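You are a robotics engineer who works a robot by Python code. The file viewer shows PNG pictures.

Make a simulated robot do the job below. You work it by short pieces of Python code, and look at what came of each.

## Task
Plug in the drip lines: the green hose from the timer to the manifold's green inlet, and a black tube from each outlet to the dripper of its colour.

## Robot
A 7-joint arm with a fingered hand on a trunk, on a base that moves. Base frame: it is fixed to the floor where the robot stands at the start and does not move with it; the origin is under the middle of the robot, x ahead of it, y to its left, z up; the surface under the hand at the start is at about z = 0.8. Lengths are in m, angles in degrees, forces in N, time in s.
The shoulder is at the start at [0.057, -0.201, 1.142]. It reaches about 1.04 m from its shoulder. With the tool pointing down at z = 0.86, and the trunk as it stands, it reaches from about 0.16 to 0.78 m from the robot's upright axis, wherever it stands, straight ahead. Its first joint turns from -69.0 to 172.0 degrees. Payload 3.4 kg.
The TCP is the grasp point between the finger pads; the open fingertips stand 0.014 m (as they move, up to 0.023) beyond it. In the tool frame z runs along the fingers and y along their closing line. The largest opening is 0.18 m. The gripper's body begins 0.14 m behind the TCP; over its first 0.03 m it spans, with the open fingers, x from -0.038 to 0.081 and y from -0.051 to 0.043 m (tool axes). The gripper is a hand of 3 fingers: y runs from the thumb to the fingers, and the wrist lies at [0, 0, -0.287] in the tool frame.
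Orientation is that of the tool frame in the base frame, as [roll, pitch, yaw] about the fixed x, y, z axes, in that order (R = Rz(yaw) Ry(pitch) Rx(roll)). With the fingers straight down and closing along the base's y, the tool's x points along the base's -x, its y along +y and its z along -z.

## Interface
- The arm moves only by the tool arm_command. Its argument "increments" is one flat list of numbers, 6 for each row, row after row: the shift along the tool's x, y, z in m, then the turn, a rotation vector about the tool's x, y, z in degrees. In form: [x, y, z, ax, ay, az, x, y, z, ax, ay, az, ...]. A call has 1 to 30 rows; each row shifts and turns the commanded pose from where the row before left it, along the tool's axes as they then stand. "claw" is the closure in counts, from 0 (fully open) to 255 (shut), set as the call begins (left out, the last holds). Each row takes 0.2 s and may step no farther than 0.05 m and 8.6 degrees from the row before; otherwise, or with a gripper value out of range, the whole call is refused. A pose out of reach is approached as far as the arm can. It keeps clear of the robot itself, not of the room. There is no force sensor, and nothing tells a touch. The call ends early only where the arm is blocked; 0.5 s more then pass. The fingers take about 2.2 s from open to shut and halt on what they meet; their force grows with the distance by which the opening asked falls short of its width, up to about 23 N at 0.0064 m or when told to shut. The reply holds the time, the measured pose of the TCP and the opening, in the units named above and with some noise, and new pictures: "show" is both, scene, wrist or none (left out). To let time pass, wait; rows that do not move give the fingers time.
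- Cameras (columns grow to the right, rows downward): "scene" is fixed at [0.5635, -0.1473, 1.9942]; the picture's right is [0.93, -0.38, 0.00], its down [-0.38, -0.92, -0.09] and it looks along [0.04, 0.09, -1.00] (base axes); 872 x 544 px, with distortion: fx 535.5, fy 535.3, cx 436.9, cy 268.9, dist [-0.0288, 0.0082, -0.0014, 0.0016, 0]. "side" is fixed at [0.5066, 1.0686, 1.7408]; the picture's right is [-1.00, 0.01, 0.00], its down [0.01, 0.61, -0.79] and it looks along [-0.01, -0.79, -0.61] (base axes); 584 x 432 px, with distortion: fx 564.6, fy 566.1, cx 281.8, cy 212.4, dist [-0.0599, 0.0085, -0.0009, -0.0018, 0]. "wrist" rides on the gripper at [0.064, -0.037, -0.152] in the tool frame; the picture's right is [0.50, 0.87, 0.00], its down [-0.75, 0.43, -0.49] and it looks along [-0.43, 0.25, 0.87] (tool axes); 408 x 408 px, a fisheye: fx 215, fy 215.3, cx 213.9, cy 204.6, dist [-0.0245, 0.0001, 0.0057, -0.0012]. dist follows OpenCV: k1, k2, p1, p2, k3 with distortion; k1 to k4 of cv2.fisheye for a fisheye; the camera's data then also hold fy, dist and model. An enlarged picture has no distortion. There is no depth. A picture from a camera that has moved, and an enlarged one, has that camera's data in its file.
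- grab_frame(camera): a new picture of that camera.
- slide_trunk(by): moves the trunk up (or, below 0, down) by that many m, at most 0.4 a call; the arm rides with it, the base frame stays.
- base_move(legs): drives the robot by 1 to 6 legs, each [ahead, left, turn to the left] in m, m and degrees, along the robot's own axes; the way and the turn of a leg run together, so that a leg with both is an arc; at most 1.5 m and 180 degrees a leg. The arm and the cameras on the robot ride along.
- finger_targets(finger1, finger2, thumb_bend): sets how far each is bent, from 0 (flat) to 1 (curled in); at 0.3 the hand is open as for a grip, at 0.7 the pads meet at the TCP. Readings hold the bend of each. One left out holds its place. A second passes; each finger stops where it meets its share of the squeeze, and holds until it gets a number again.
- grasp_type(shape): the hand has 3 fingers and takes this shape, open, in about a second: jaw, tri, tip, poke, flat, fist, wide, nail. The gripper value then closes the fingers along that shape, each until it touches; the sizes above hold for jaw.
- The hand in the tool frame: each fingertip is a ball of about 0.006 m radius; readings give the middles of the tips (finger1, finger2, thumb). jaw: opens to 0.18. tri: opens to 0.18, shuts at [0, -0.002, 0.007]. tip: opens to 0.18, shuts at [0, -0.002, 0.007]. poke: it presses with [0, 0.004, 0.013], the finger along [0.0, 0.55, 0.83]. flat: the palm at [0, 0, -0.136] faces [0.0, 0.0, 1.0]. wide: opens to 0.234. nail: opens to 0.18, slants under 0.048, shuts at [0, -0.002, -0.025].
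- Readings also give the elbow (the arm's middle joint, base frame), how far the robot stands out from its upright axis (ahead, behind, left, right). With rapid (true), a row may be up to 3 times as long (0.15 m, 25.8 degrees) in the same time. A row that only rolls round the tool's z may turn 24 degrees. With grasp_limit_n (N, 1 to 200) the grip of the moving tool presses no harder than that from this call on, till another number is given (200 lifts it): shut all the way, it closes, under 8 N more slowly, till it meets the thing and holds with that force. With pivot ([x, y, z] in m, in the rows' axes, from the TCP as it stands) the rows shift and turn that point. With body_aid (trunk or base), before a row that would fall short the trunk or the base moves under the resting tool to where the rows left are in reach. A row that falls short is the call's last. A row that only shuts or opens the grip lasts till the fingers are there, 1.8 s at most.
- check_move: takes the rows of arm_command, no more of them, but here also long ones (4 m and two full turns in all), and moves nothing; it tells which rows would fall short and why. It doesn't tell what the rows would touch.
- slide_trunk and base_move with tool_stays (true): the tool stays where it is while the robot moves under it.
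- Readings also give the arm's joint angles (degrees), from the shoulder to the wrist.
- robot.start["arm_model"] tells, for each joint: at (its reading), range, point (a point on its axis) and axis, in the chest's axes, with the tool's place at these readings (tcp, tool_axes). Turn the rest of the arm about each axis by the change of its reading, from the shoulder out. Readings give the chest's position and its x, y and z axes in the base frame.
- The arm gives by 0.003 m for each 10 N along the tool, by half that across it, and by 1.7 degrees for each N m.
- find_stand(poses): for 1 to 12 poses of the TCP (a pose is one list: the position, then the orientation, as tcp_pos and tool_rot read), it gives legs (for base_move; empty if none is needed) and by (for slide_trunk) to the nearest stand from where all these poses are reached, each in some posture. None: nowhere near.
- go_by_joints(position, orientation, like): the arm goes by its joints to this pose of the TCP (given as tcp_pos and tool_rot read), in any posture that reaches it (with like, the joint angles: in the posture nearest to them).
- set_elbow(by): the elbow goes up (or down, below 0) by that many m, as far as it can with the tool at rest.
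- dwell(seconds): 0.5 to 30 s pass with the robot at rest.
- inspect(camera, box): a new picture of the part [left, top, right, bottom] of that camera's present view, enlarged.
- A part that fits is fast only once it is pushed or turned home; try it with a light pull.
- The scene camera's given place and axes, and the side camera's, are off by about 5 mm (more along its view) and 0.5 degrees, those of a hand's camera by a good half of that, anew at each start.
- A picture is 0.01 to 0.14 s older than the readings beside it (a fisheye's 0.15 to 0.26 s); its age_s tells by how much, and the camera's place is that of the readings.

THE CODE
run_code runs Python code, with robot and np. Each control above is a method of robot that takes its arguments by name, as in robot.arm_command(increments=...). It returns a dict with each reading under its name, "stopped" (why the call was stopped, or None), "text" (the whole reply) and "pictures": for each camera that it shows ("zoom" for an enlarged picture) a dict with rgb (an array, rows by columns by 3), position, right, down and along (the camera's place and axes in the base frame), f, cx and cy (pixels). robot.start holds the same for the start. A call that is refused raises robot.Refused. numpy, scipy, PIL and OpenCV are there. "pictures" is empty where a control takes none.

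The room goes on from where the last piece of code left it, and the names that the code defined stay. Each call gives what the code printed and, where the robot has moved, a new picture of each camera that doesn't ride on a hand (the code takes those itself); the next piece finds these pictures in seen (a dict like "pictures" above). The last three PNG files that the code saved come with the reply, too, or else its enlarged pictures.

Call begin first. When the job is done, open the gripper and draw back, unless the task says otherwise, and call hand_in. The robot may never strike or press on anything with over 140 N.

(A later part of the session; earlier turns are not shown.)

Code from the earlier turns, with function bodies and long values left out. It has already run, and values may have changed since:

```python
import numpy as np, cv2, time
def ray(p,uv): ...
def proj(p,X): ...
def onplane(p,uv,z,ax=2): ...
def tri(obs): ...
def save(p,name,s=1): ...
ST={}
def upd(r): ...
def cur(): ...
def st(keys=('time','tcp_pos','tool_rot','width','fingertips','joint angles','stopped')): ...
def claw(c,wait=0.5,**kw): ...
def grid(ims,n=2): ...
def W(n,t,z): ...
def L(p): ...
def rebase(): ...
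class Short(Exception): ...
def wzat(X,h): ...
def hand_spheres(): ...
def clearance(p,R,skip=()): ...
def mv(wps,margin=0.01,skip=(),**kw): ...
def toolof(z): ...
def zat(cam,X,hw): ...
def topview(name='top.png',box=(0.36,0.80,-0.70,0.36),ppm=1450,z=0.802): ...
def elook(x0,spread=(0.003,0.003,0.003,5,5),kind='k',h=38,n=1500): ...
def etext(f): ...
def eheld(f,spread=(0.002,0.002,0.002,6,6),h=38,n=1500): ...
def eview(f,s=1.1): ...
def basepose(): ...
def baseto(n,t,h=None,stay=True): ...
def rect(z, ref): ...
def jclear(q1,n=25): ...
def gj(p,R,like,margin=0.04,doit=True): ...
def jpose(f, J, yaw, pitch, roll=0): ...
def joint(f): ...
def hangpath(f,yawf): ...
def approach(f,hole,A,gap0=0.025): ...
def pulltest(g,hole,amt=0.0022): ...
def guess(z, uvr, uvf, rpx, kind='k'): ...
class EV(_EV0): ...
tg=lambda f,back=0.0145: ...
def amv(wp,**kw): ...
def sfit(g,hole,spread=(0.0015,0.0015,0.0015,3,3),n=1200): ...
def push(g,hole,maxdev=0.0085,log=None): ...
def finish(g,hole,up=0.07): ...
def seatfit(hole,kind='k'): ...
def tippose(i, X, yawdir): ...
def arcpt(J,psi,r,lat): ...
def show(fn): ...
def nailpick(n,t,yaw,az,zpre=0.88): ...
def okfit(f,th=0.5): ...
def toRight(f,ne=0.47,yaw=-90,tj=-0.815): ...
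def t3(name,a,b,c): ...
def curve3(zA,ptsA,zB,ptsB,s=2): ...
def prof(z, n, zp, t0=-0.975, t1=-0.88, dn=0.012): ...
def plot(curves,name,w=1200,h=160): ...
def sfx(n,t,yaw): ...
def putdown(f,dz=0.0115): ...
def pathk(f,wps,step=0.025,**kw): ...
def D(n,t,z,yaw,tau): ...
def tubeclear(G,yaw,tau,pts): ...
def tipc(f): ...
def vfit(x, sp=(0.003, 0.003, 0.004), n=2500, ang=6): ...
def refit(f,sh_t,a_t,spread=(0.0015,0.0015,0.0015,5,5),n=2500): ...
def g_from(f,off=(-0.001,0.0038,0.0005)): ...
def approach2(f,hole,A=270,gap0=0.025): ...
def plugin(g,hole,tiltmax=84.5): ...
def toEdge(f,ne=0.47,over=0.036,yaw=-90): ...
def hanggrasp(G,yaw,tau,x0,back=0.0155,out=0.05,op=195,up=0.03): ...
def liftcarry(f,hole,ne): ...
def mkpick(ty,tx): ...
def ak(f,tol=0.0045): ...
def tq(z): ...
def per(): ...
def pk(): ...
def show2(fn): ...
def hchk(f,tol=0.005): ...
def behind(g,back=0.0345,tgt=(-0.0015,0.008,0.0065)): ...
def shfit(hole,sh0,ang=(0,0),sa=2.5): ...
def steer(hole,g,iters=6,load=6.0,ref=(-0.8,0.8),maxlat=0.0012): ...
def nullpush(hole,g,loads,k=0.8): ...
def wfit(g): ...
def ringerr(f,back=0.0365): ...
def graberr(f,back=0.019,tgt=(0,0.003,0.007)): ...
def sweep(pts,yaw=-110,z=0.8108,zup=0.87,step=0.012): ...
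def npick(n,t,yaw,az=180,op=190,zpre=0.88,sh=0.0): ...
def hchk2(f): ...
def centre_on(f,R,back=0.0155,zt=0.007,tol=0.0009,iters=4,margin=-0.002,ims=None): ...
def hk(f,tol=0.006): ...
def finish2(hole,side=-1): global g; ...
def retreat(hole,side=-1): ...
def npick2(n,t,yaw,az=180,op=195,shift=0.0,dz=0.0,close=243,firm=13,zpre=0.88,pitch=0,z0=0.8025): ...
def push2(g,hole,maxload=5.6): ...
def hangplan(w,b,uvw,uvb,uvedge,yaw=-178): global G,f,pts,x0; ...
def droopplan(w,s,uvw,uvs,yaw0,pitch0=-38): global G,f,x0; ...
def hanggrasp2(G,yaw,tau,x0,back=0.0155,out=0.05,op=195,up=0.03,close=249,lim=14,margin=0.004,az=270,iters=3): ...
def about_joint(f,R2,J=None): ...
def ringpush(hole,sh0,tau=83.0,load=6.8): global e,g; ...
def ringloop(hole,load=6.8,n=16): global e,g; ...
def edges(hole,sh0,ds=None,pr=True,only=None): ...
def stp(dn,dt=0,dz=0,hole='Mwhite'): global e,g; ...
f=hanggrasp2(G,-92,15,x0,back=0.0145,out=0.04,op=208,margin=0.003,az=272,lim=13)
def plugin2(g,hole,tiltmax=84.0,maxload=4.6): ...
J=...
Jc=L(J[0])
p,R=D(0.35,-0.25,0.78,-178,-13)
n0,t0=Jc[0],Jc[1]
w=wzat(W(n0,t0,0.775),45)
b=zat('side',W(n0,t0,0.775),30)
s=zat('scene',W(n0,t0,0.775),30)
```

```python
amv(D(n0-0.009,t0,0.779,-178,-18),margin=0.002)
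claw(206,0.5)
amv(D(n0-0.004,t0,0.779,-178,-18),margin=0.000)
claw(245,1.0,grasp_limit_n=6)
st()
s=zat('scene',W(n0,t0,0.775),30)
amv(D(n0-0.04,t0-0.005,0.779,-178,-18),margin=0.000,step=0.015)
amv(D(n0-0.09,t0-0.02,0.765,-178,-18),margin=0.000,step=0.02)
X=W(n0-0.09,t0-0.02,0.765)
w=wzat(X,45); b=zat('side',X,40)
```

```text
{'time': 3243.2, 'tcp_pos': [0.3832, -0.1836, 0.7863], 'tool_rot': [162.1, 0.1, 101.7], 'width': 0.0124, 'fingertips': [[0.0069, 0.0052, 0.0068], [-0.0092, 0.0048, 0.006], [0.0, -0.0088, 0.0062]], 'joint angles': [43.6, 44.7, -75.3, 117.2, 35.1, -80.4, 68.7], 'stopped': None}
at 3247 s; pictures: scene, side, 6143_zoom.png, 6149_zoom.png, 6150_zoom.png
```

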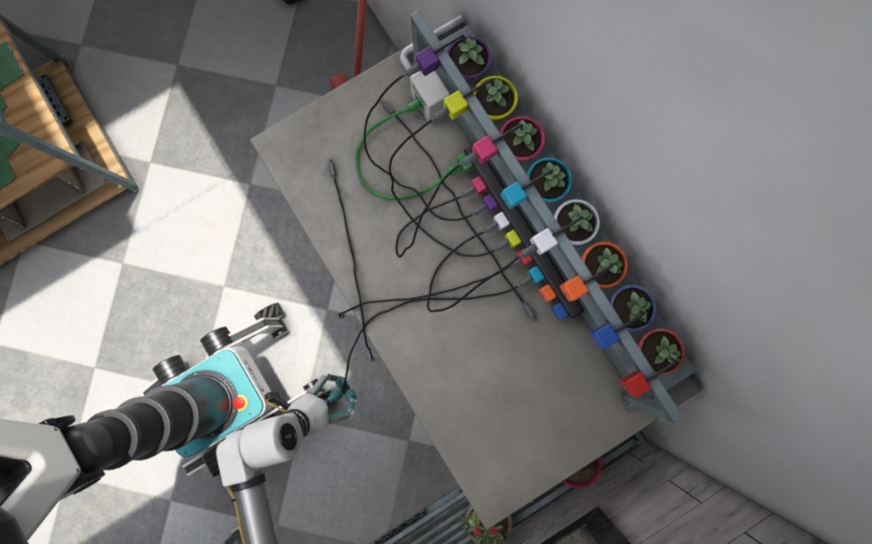

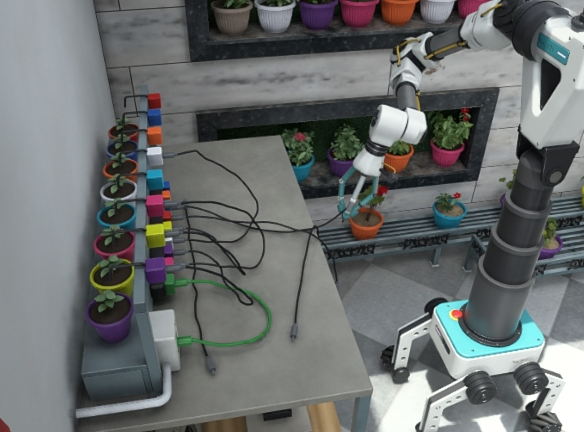

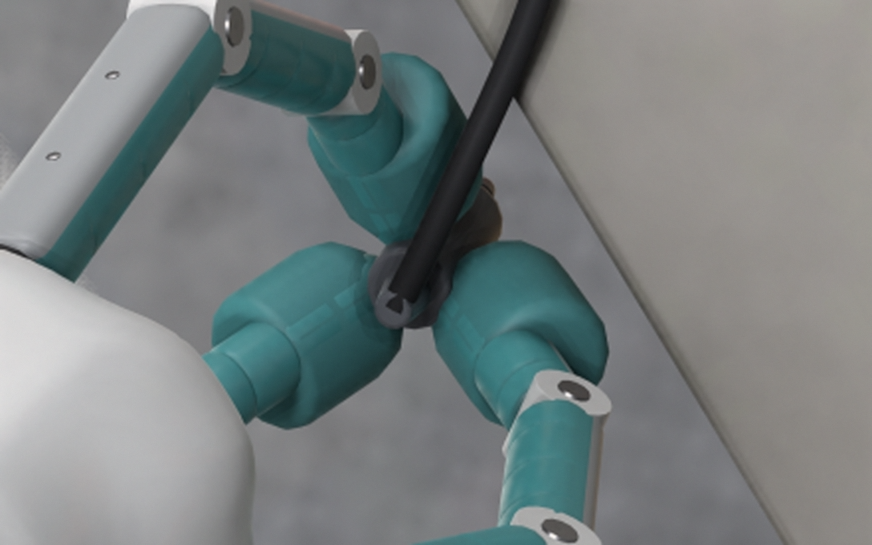

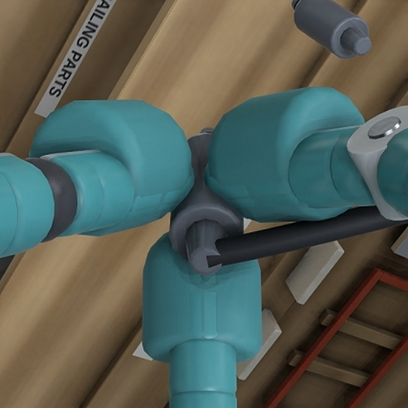

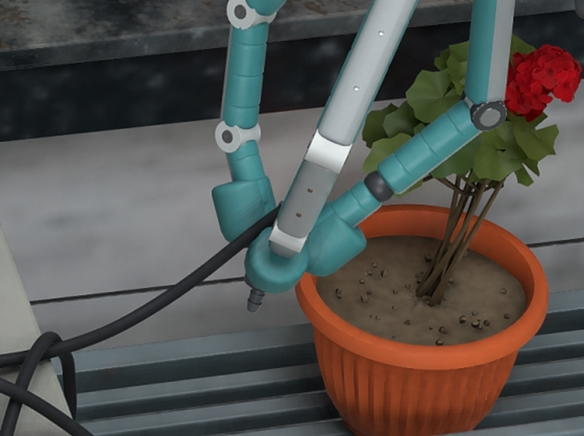

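```python
topview('top.png',(0.20,0.80,-0.50,0.36),1500)
b=zat('side',W(0.36,-0.19,0.76),50); s=zat('scene',W(0.38,-0.19,0.79),50)
save(grid([b,s]),'g.png')
```

```text
at 3250 s; pictures: top.png, g.png
```

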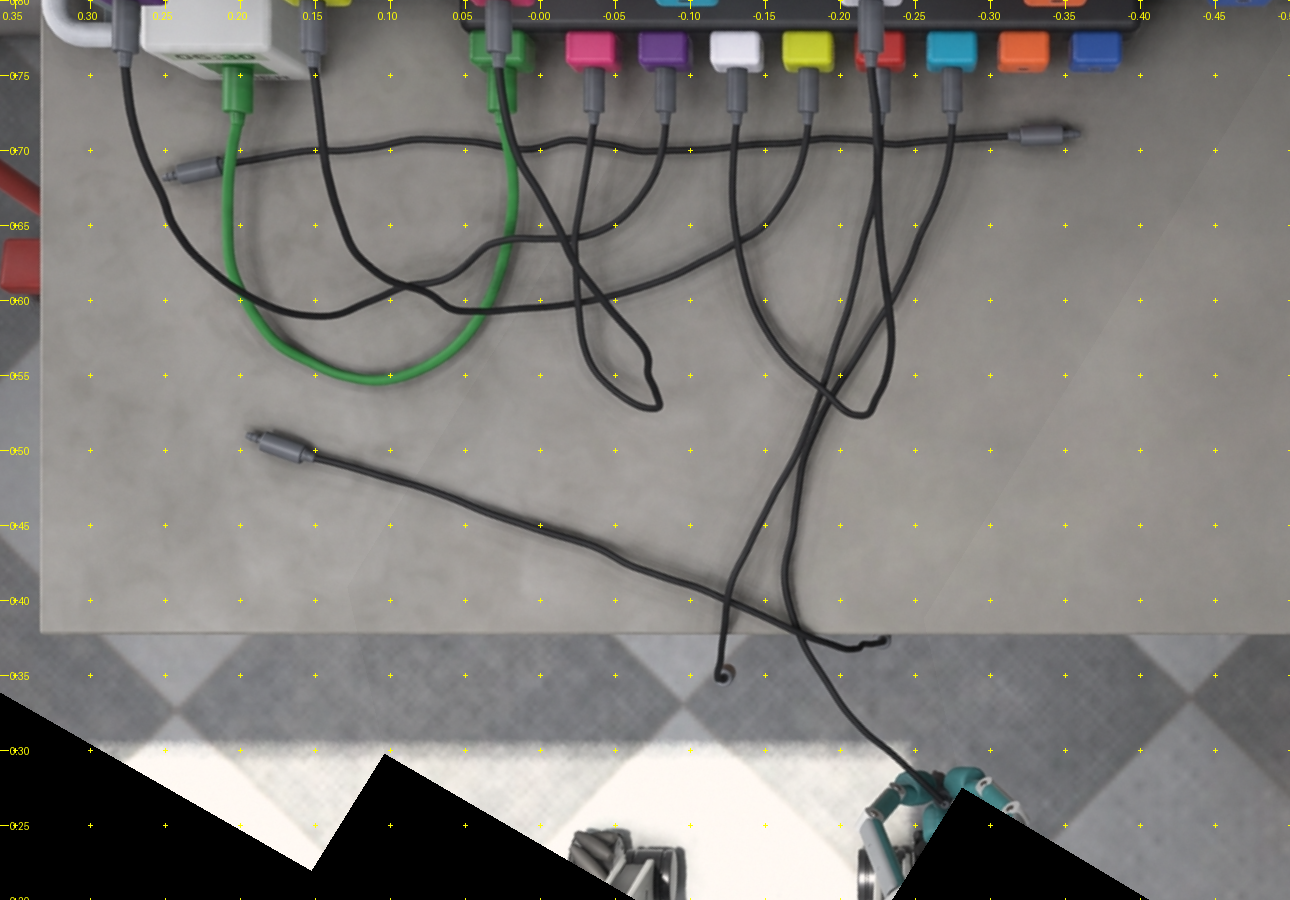

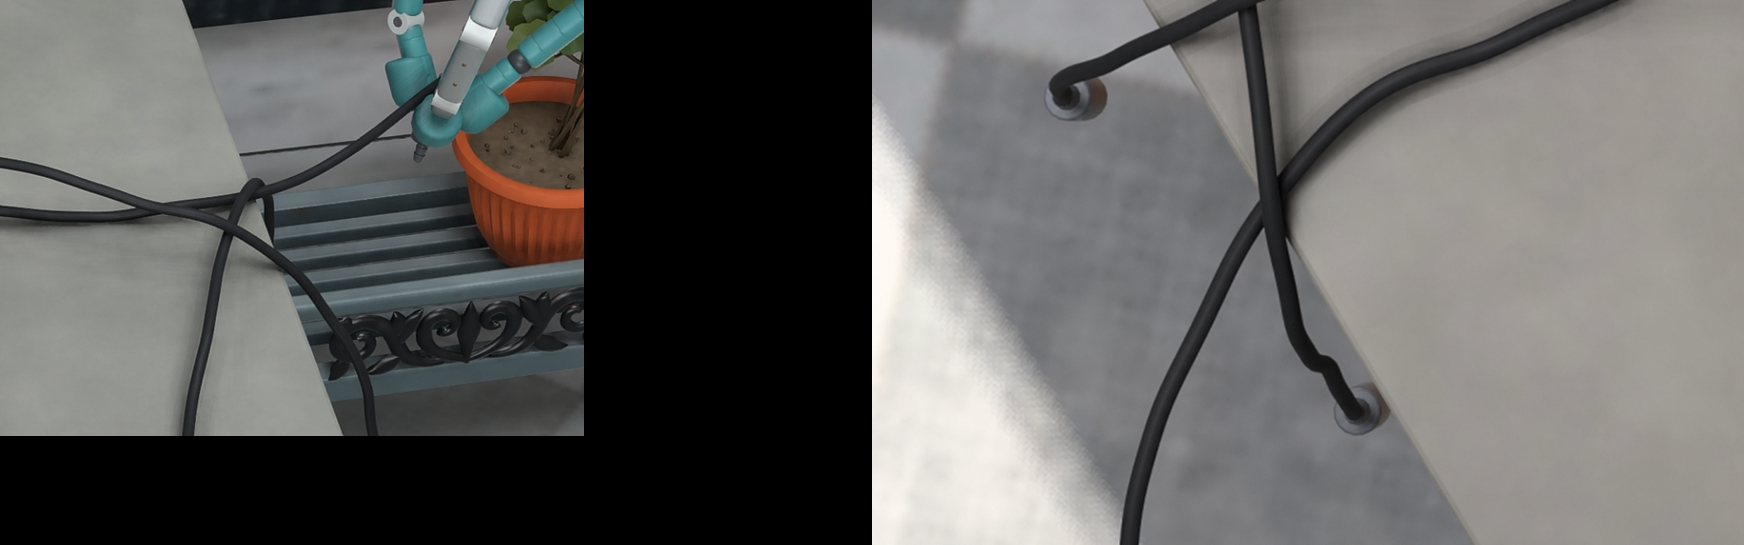

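```python
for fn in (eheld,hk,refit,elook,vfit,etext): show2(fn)
claw(249,1.0,grasp_limit_n=13); st()
print({k:(np.round(v,4) if isinstance(v,np.ndarray) else type(v)) for k,v in f.items()})
```

```text
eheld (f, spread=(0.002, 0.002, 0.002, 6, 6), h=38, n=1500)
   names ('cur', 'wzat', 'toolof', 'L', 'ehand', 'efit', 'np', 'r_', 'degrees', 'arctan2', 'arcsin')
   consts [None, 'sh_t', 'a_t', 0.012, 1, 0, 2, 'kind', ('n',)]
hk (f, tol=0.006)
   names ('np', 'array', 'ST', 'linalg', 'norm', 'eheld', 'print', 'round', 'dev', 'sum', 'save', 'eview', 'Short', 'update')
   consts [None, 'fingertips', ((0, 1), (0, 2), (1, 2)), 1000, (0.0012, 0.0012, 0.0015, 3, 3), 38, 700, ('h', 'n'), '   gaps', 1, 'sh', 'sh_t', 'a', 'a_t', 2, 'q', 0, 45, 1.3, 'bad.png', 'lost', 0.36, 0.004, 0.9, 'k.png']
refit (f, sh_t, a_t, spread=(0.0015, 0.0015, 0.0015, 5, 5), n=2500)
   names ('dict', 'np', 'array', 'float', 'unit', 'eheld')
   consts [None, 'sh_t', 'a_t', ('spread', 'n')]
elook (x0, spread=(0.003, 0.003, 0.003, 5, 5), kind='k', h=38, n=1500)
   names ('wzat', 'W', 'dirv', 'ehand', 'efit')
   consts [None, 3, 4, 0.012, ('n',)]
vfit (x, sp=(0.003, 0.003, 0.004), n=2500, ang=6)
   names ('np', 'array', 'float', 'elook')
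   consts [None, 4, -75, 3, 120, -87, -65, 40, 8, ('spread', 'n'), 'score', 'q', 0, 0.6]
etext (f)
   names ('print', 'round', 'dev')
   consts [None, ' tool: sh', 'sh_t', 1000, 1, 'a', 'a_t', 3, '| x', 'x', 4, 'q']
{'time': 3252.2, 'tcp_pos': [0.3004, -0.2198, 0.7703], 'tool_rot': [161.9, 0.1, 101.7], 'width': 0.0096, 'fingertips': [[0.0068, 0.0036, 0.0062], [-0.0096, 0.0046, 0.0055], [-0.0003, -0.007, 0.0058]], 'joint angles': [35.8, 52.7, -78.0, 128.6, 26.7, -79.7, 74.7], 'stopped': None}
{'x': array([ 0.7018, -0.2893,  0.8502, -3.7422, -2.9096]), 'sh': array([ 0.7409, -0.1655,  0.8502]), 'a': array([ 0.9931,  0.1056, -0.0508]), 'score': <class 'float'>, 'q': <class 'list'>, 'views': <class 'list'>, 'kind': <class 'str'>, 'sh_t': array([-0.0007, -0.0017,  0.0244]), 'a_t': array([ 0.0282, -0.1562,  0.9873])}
at 3252 s; pictures: scene, side
```

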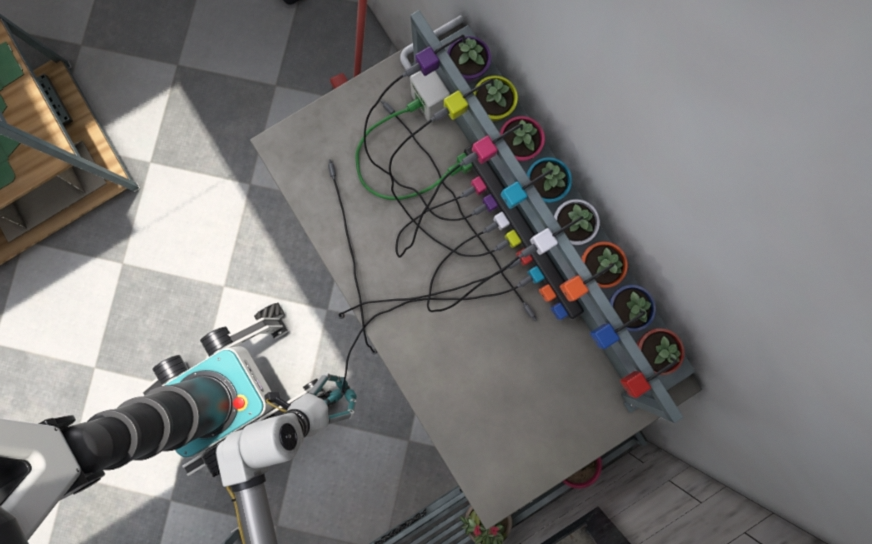

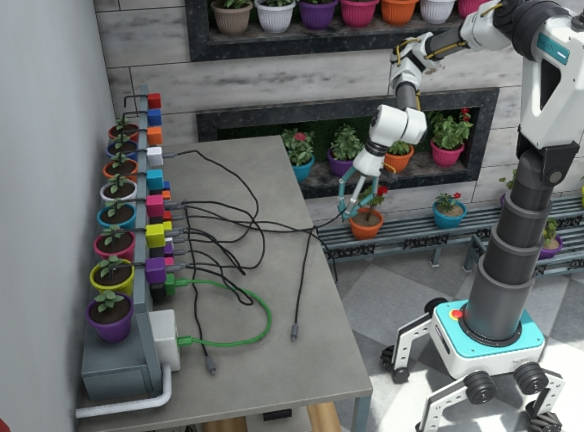

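```python
f=refit(f,[0,0,0.019],[0.1,0.1,1],spread=(0.003,0.003,0.004,10,10),n=4000); etext(f)
save(eview(f),'k.png') if isinstance(eview(f),np.ndarray) else print(type(eview(f)))
```

```text
tool: sh [ 1.9  0.1 20.6] a [ 0.07  -0.062  0.996] | x [  0.2654  -0.2648   0.7507  17.5094 -75.0489] [(0.41, 0.52, 0.42)] [-1.4  0.3 -1.2]
at 3252 s; pictures: k.png
```

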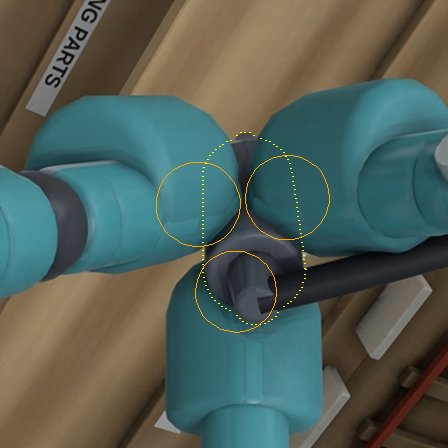

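```python
pathk(f,[D(0.265,-0.275,0.83,-178,-16),D(0.29,-0.285,0.90,-175,-10)],margin=0.004)
b=zat('side',W(0.38,-0.19,0.80),70); s=zat('scene',W(0.40,-0.19,0.82),80)
save(grid([b,s]),'g.png')
```

```text
gaps [16.2 12.8 15.9] sh [ 1.6  0.1 21.1] a [ 0.06 -0.08  0.99] (0.4, 0.5, 0.4) [-0.4 -1.4 -0.5]
Traceback (most recent call last):
  File "code418", line 1, in <module>
    pathk(f,[D(0.265,-0.275,0.83,-178,-16),D(0.29,-0.285,0.90,-175,-10)],margin=0.004)
    ~~~~~^^^^^^^^^^^^^^^^^^^^^^^^^^^^^^^^^^^^^^^^^^^^^^^^^^^^^^^^^^^^^^^^^^^^^^^^^^^^^
  File "code250", line 3, in pathk
    amv(wp,step=step,**kw); hk(f)
                            ~~^^^
  File "code349", line 6, in hk
    if sum(gp)<45: save(eview(h,1.3),'bad.png'); raise Short('lost')
                                                 ^^^^^^^^^^^^^^^^^^^
Short: lost
at 3254 s; pictures: scene, side, bad.png
```

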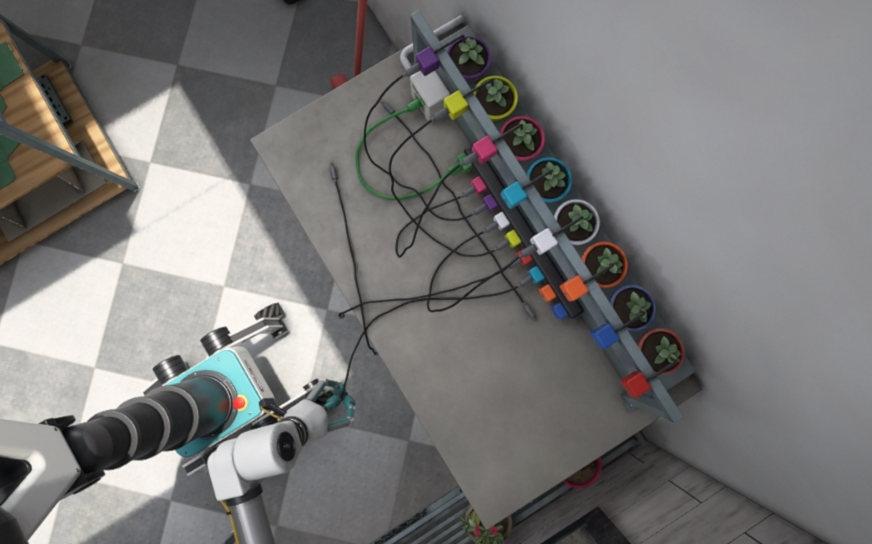

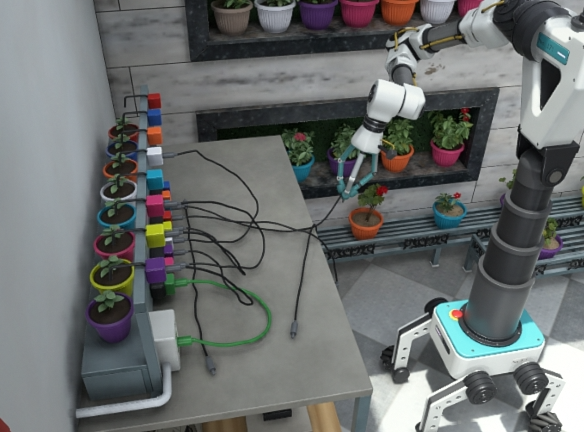

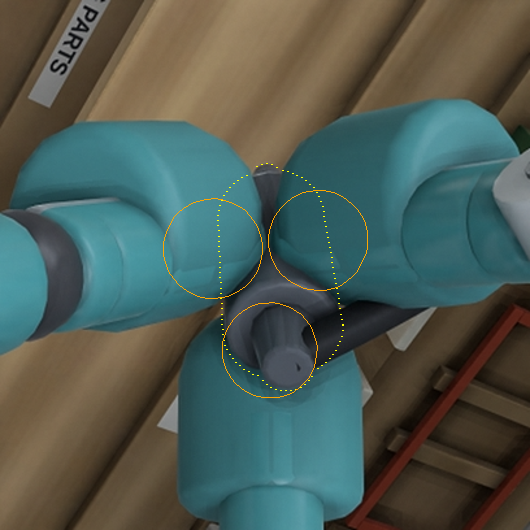

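```python
def gaps():
    T=np.array(ST['fingertips']); return np.round([np.linalg.norm(T[i]-T[j])*1000 for i,j in ((0,1),(0,2),(1,2))],1)
amv(D(0.29,-0.285,0.90,-175,-10),step=0.025,margin=0.004); print(gaps())
amv(D(0.35,-0.29,0.97,-165,0),step=0.025,margin=0.004); print(gaps())
p=L(cur()[0]) if True else None
w=wzat(cur()[0],40)
b=zat('side',W(0.40,-0.22,0.87),80); s=zat('scene',W(0.42,-0.19,0.84),80)
save(grid([b,s,w],3),'g.png')
```

```text
[16.2 12.8 15.9]
[15.  12.8 14.7]
at 3258 s; pictures: scene, side
```

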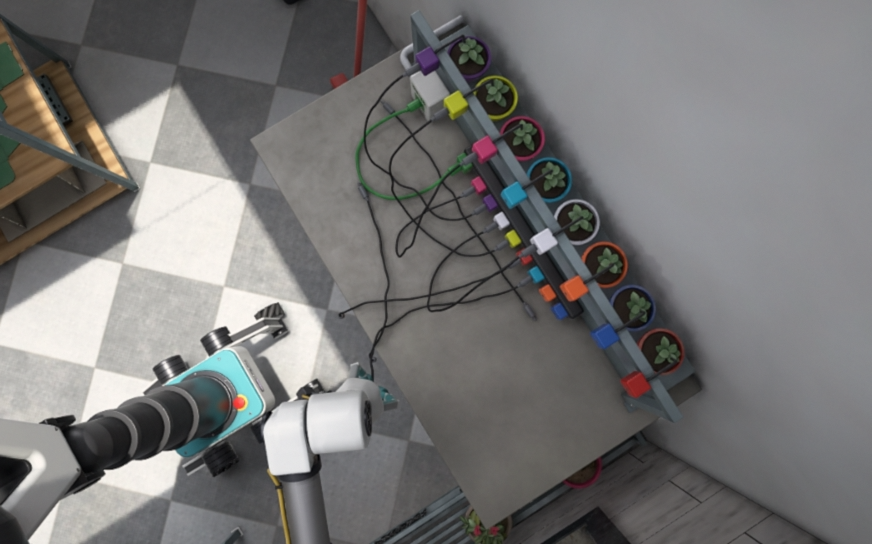

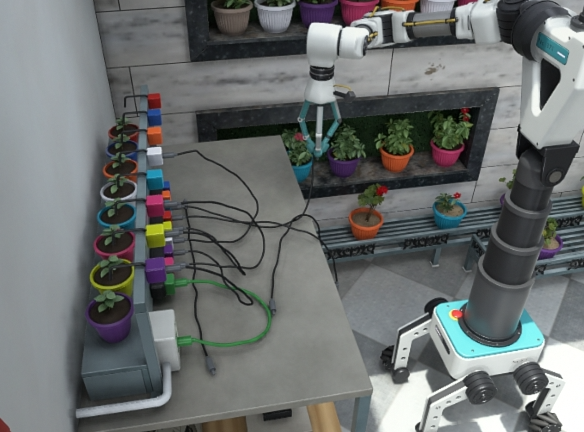

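```python
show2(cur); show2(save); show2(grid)
print(cur()[0], gaps())
P=cur()[0]
w=wzat(P,40)
b=zat('side',P,30); s=zat('scene',W(0.42,-0.19,0.84),60); b2=zat('side',W(0.40,-0.22,0.85),60)
save(grid([b,w,b2,s]),'g2.png')
```

```text
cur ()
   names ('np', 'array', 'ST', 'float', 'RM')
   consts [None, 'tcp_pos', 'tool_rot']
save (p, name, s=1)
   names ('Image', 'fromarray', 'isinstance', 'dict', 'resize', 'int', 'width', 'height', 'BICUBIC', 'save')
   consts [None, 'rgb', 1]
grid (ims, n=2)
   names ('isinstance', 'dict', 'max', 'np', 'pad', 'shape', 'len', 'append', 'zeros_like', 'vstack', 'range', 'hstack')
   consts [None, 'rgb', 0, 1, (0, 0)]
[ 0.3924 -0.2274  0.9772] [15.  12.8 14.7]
at 3259 s; pictures: g2.png
```

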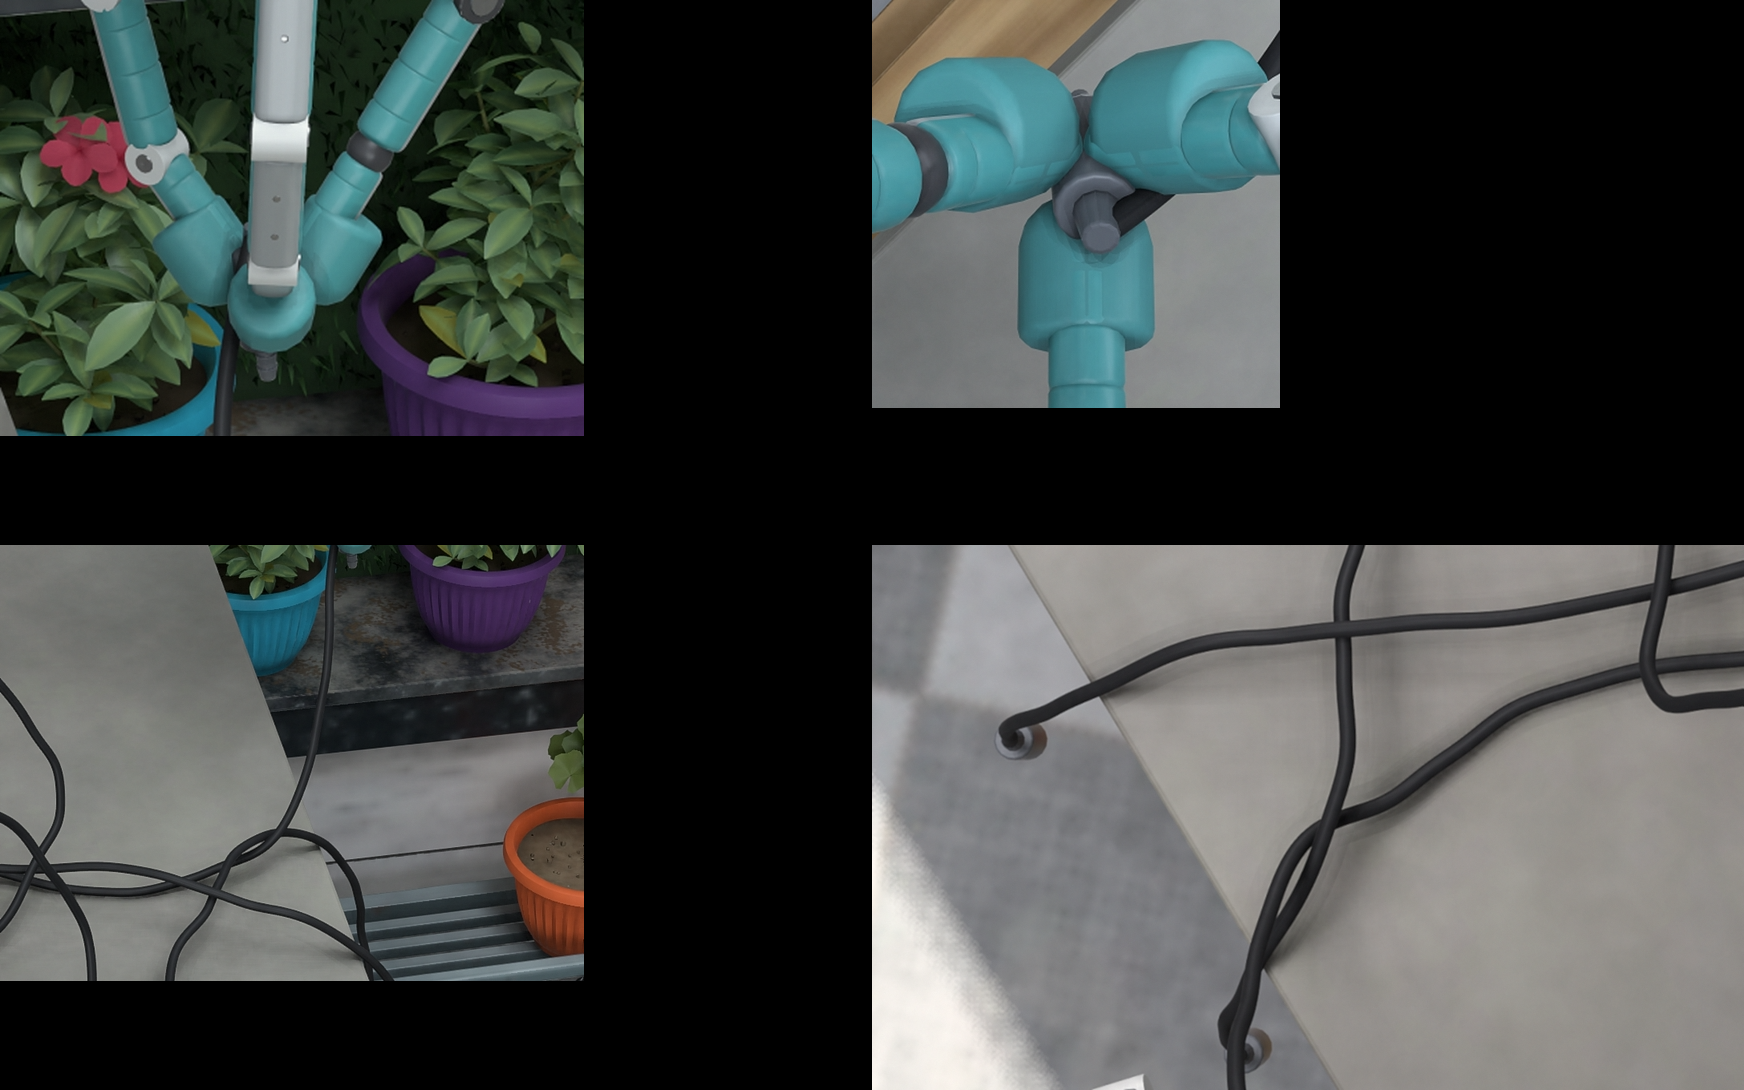

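```python
f=refit(f,f['sh_t'],f['a_t'],spread=(0.002,0.002,0.004,8,8),n=4000); etext(f)
save(eview(f,1.3),'k2.png')
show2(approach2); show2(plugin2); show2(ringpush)
```

```text
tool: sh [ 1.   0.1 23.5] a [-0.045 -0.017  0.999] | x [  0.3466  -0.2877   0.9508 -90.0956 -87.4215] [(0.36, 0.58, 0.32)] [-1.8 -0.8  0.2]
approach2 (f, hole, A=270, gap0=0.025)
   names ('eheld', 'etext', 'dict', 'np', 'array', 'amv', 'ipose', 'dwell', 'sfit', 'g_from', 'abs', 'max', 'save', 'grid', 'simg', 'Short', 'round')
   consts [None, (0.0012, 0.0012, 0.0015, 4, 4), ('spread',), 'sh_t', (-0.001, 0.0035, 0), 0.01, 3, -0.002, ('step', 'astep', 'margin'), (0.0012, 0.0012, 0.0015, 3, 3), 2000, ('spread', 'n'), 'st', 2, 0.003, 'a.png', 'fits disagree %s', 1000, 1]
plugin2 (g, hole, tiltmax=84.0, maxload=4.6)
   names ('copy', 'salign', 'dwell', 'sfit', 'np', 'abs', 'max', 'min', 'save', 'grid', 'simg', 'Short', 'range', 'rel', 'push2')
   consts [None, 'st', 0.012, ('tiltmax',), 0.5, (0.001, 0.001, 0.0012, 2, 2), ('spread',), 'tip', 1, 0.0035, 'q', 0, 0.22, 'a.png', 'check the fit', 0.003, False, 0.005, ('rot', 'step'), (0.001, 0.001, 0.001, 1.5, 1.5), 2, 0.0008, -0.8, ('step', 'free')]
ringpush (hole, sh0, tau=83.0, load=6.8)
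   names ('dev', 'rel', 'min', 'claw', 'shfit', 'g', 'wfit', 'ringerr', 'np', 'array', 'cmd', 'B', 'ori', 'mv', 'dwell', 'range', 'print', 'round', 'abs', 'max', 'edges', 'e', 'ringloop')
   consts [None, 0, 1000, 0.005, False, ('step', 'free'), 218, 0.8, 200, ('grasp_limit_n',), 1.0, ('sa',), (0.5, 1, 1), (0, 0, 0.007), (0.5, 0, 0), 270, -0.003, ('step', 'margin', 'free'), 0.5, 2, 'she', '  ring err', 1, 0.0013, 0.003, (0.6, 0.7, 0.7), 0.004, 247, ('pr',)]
at 3259 s; pictures: k2.png
```

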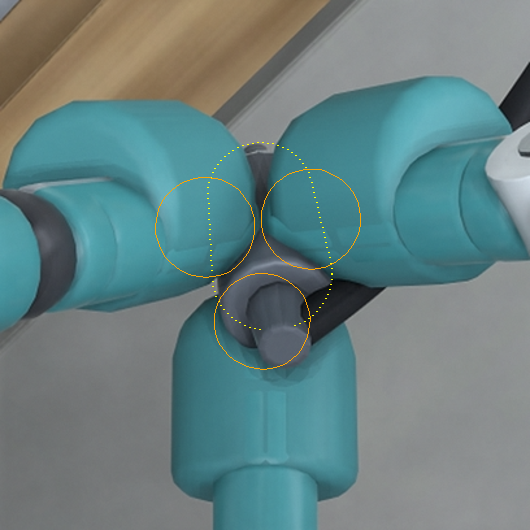

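```python
P,Rc=cur()
w=wzat(P,30); b=zat('side',P-np.array([0,0,0.01]),14)
save(grid([b,w]),'g3.png',1.5) if False else save(grid([b,w]),'g3.png')
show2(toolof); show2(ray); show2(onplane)
for nm in ('TIP','LB','RB','PL','DIM','KD'): 
    if nm in globals(): print(nm,globals()[nm])
```

```text
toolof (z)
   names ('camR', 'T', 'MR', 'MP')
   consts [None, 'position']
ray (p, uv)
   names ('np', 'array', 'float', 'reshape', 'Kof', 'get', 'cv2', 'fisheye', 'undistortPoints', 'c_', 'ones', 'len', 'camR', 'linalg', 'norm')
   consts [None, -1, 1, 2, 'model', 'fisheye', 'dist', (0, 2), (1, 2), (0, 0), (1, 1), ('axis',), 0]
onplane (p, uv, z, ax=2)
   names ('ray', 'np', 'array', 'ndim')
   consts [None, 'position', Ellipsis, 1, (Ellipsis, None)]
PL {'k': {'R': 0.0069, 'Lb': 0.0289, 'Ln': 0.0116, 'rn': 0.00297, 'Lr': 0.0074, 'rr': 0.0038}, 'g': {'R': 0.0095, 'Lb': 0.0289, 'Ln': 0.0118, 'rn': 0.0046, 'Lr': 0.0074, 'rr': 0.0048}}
at 3259 s; pictures: g3.png
```

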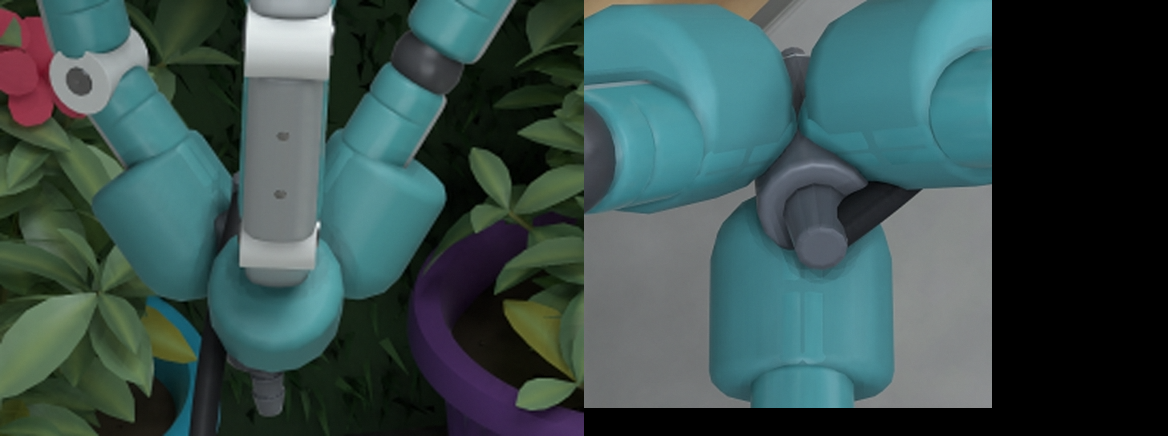

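```python
T_,e_=tri([(b,(269,410)),(w,(208,53))]); print(T_,e_, Rc.T@(T_-P))
# joint: on wrist ray, at 0.0479 from tip
r=ray(w,(236,245)).ravel(); o=np.array(w['position'])
for lam in np.arange(0.145,0.175,0.005):
    Q=o+lam*r; print(round(lam,3),np.round(Rc.T@(Q-P),4), np.linalg.norm(Q-T_).round(4))
st()
```

```text
[ 0.3909 -0.2249  0.9353] [0.0006 0.0006] [ 0.003  -0.0006  0.0419]
0.145 [ 0.0079 -0.0012 -0.0247] 0.0668
0.15 [ 0.0059  0.0001 -0.0203] 0.0623
0.155 [ 0.004   0.0014 -0.0158] 0.0578
0.16 [ 0.002   0.0027 -0.0114] 0.0535
0.165 [ 0.0001  0.004  -0.007 ] 0.0492
0.17 [-0.0018  0.0053 -0.0026] 0.0452
{'time': 3257.0, 'tcp_pos': [0.3924, -0.2274, 0.9772], 'tool_rot': [179.7, 0.1, 114.9], 'width': 0.0096, 'fingertips': [[0.0068, 0.0036, 0.0062], [-0.0081, 0.0055, 0.0063], [-0.0003, -0.007, 0.0058]], 'joint angles': [67.5, 46.6, -65.3, 116.1, 78.1, -103.2, 49.2], 'stopped': None}
at 3259 s; pictures: none, as the robot has not moved
```

```python
outs=[]
for z0 in (0.020,0.026,0.032):
    h=refit(f,[0.002,0.0,z0],[0.05,-0.1,1],spread=(0.001,0.001,0.002,5,5),n=3000); etext(h); print(h['score']); outs.append(eview(h,1.1))
save(grid(outs,3),'k3.png')
```

```text
tool: sh [ 1.5  0.2 20.9] a [ 0.053 -0.091  0.994] | x [  0.3465  -0.2872   0.9533 162.4906 -84.1523] [(0.39, 0.52, 0.35)] [-1.8 -0.8  0.2]
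0.619
 tool: sh [ 0.4  0.6 24.1] a [ 0.056 -0.1    0.993] | x [  0.3472  -0.2881   0.9502 163.8617 -83.6414] [(0.4, 0.53, 0.35)] [-1.8 -0.8  0.2]
0.626
 tool: sh [-1.1  1.3 30.1] a [-0.029 -0.032  0.999] | x [   0.3483   -0.2893    0.9442 -118.692   -87.8093] [(0.36, 0.57, 0.34)] [-1.8 -0.8  0.2]
0.595
at 3259 s; pictures: k3.png
```

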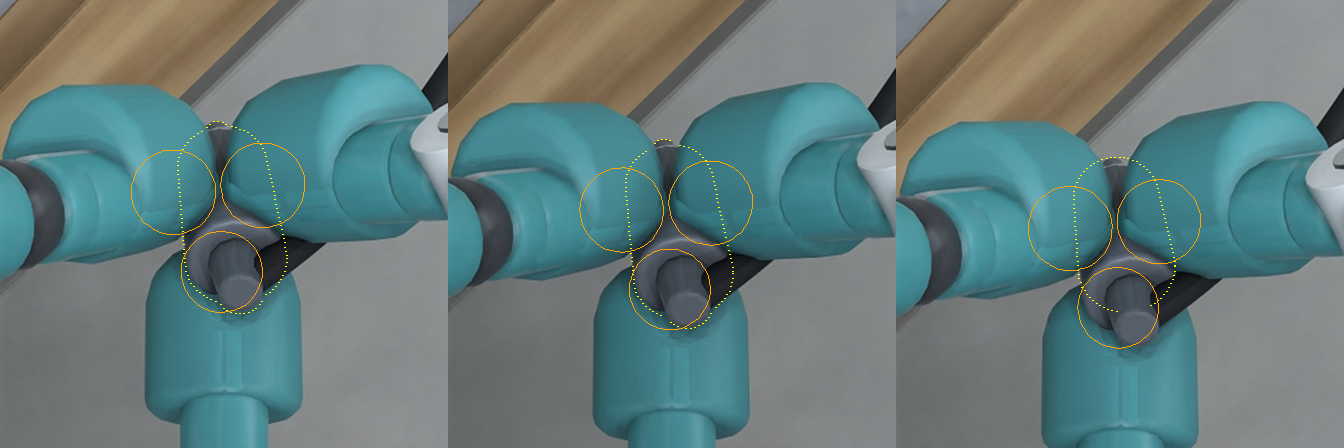

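```python
for tp in ST['fingertips']:
    print(np.round(proj(b,P+Rc@np.array(tp)),0))
for z in (0.020,0.0316,0.042): print(z,np.round(proj(b,P+Rc@np.array([0.0015,0,z])),0))
```

```text
[270. 254.]
[221. 218.]
[304. 221.]
0.02 [270. 303.]
0.0316 [268. 359.]
0.042 [265. 408.]
at 3259 s; pictures: none, as the robot has not moved
```

```python
f=refit(f,[0.0006,0.0005,0.024],[0.056,-0.1,1],spread=(0.0006,0.0006,0.0008,2,2),n=1500); etext(f)
def pathg(wps,step=0.025,lim=39,**kw):
    for wp in wps:
        amv(wp,step=step,**kw); g_=gaps(); print('  gaps',g_,'j',np.round(ST['joint angles'],0) if 'joint angles' in ST else '')
        if g_.sum()<lim: raise Short('lost')
pathg([D(0.39,-0.30,0.99,-145,18),D(0.41,-0.31,1.0,-120,38),D(0.42,-0.31,1.0,-85,56)])
w=wzat(cur()[0],35); save(w,'w4.png')
```

```text
tool: sh [ 0.4  0.8 24.2] a [ 0.061 -0.097  0.993] | x [  0.3474  -0.288    0.95   160.8515 -83.6626] [(0.4, 0.53, 0.37)] [-1.8 -0.8  0.2]
  gaps [15.  12.8 14.7] j [  86.   33.  -85.   89.   92. -109.   22.]
  gaps [15.  12.8 14.7] j [  94.   15. -110.   72.   95. -111.   -6.]
  gaps [15.  12.8 14.7] j [  94.   12. -122.   89.   77. -113.  -18.]
at 3264 s; pictures: scene, side, w4.png
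```

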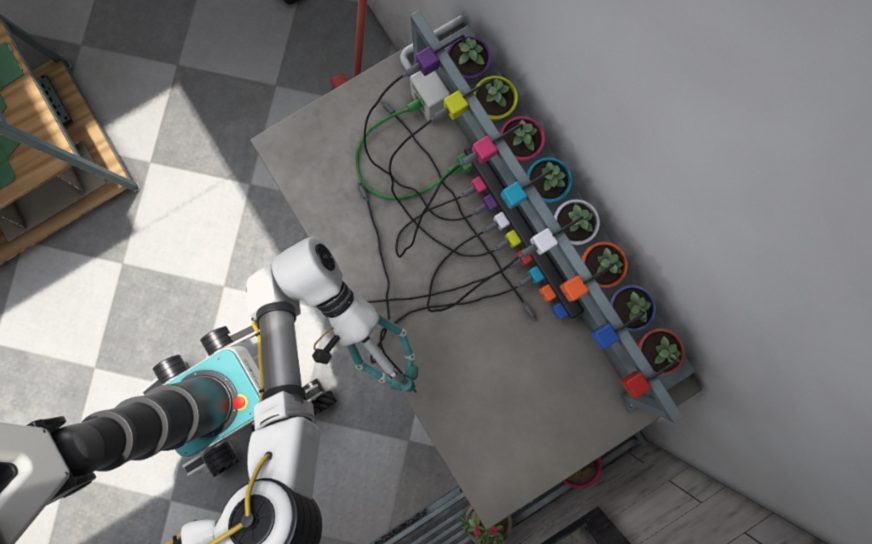

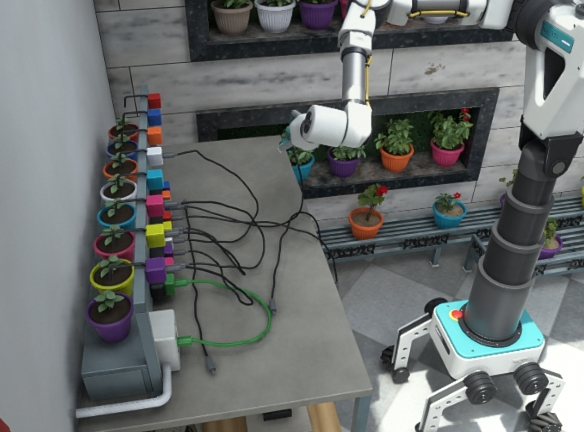

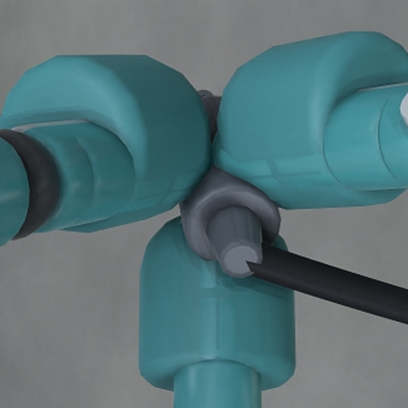

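```python
pathg([D(0.45,-0.30,1.02,-50,68),D(0.48,-0.27,1.04,-22,75),D(0.50,-0.20,1.06,-6,79)])
st()
```

```text
gaps [15.5 12.4 14.2] j [ 103.   13. -138.  113.   52. -105.  -23.]
  gaps [15.1 11.2 12.8] j [ 104.   23. -147.  122.   15.  -98.  -33.]
  gaps [15.9 12.6 14.2] j [ 104.   27. -144.  121.   -2.  -90.  -43.]
{'time': 3269.4, 'tcp_pos': [0.5209, -0.1135, 1.0627], 'tool_rot': [-100.8, 0.0, -86.1], 'width': 0.0084, 'fingertips': [[0.0069, 0.0053, 0.0063], [-0.0089, 0.0065, 0.0074], [-0.0006, -0.0047, 0.0049]], 'joint angles': [103.6, 27.0, -143.8, 120.7, -1.9, -89.8, -42.6], 'stopped': None}
at 3270 s; pictures: scene, side
```

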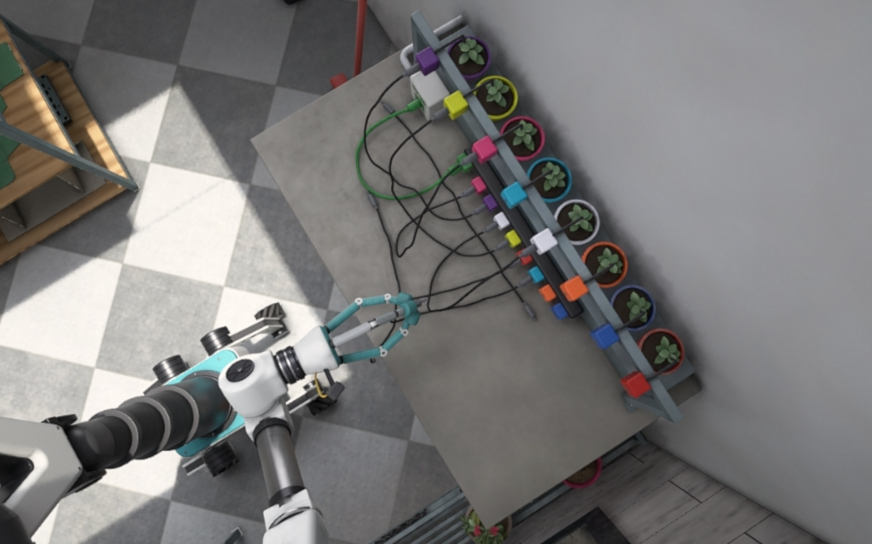

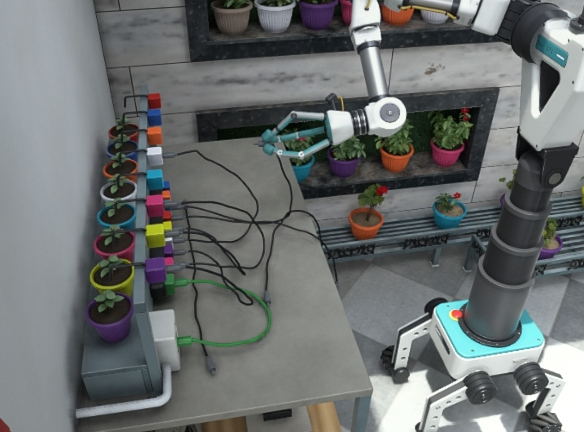

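```python
P,Rc=cur()
f=refit(f,f['sh_t'],f['a_t'],spread=(0.002,0.002,0.003,7,7),n=3000); etext(f)
b=zat('side',P,22); s=zat('scene',P,22); b2=zat('side',W(0.40,-0.2,0.78),70)
save(grid([eview(f,1.2),b,s,b2]),'g4.png')
```

```text
tool: sh [ 0.1  2.4 24.6] a [-0.011 -0.124  0.992] | x [ 0.5157 -0.2035  1.0544 -5.2185 -3.6804] [(0.38, 0.5, 0.34)] [ 0.7 -1.1  1.2]
at 3271 s; pictures: g4.png
```

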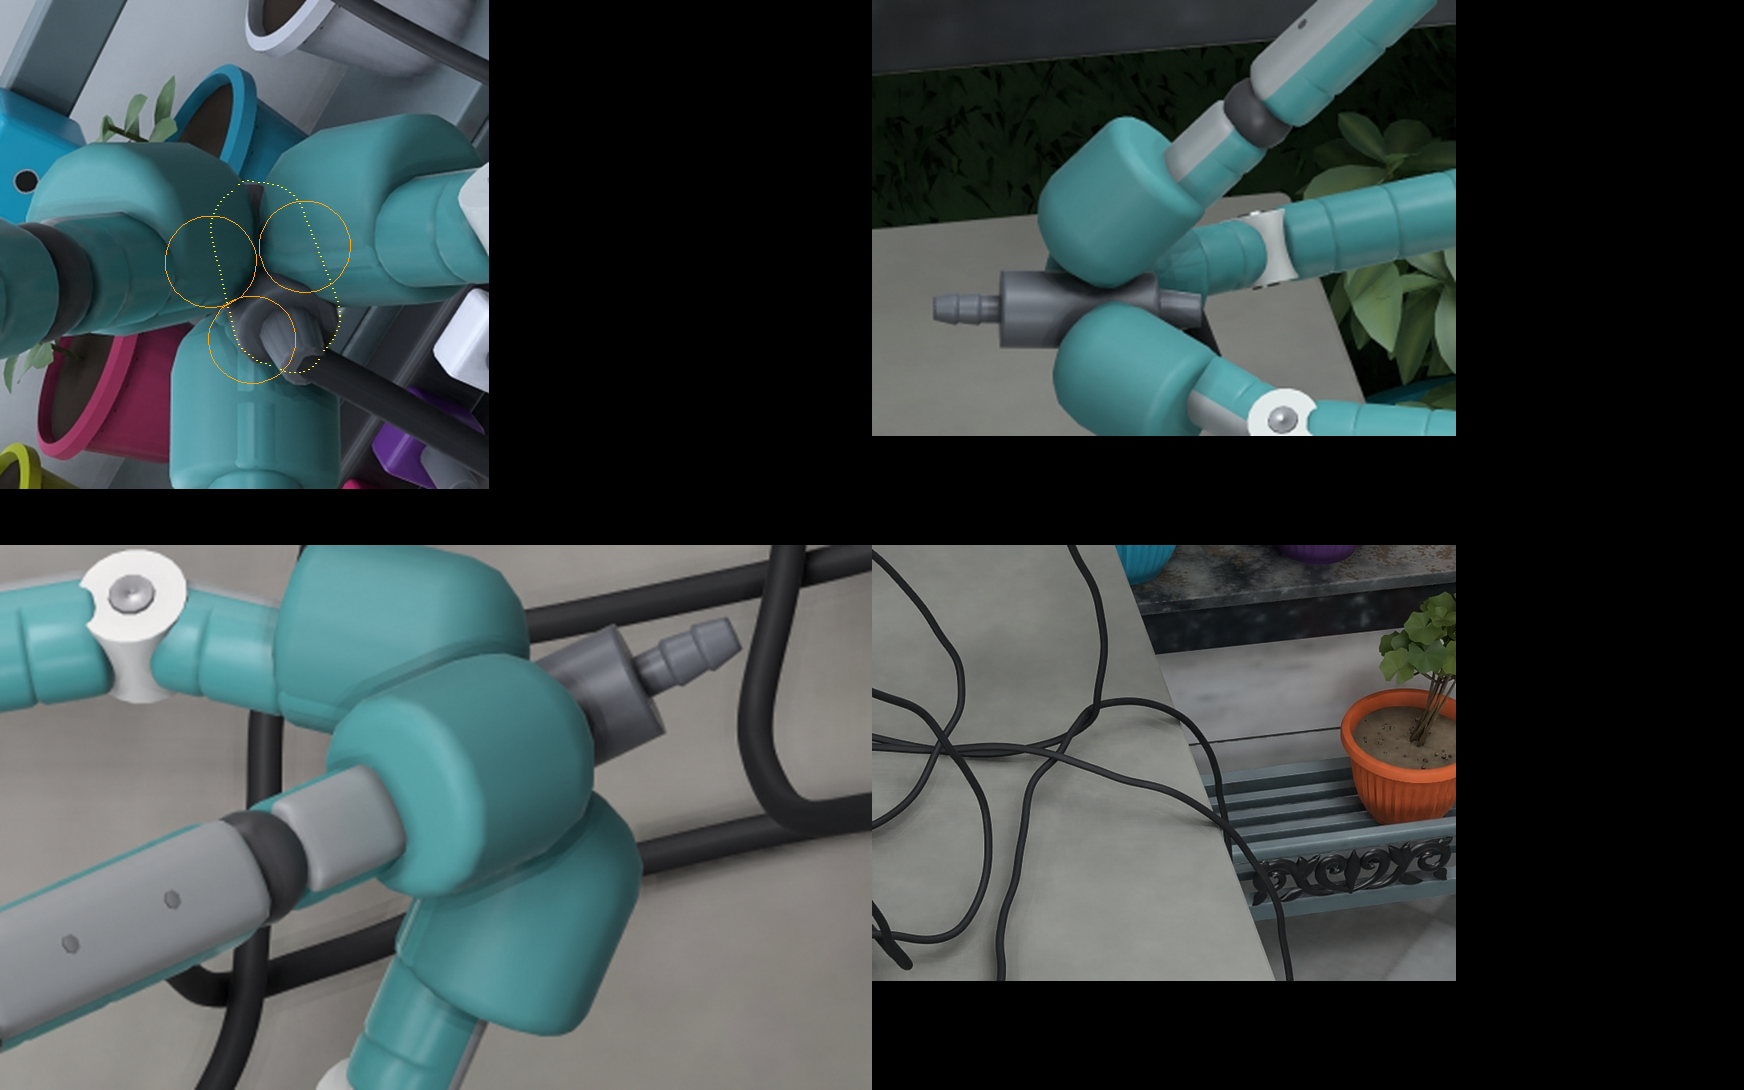

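```python
pathg([D(0.52,-0.135,1.05,-3,80)],lim=37)
baseto(-0.10,0.025,0,stay=True); print(gaps())
pathg([D(0.58,-0.127,1.04,-1,82)],lim=37)
if abs(ST['joint angles'][2])>130:
    upd(robot.set_elbow(by=-0.08)); rebase(); print(ST['joint angles'],gaps())
f=refit(f,f['sh_t'],f['a_t'],spread=(0.0015,0.0015,0.002,5,5),n=2000); etext(f)
```

```text
gaps [15.9 12.6 14.2] j [  92.   24. -132.  112.   -5.  -89.  -51.]
 base [-0.098  0.02  -0.313] None tool moved [-0.0007  0.0007 -0.0001]
[15.9 12.2 14.7]
  gaps [15.9 12.2 14.7] j [  85.   44. -129.  117.  -24.  -80.  -56.]
 tool: sh [-0.7  0.3 24.4] a [-0.019 -0.223  0.975] | x [ 0.5982 -0.1272  1.0368  0.0955  5.122 ] [(0.39, 0.52, 0.27)] [ 0.3 -0.7  0.1]
at 3278 s; pictures: scene, side, 6221_zoom.png
```

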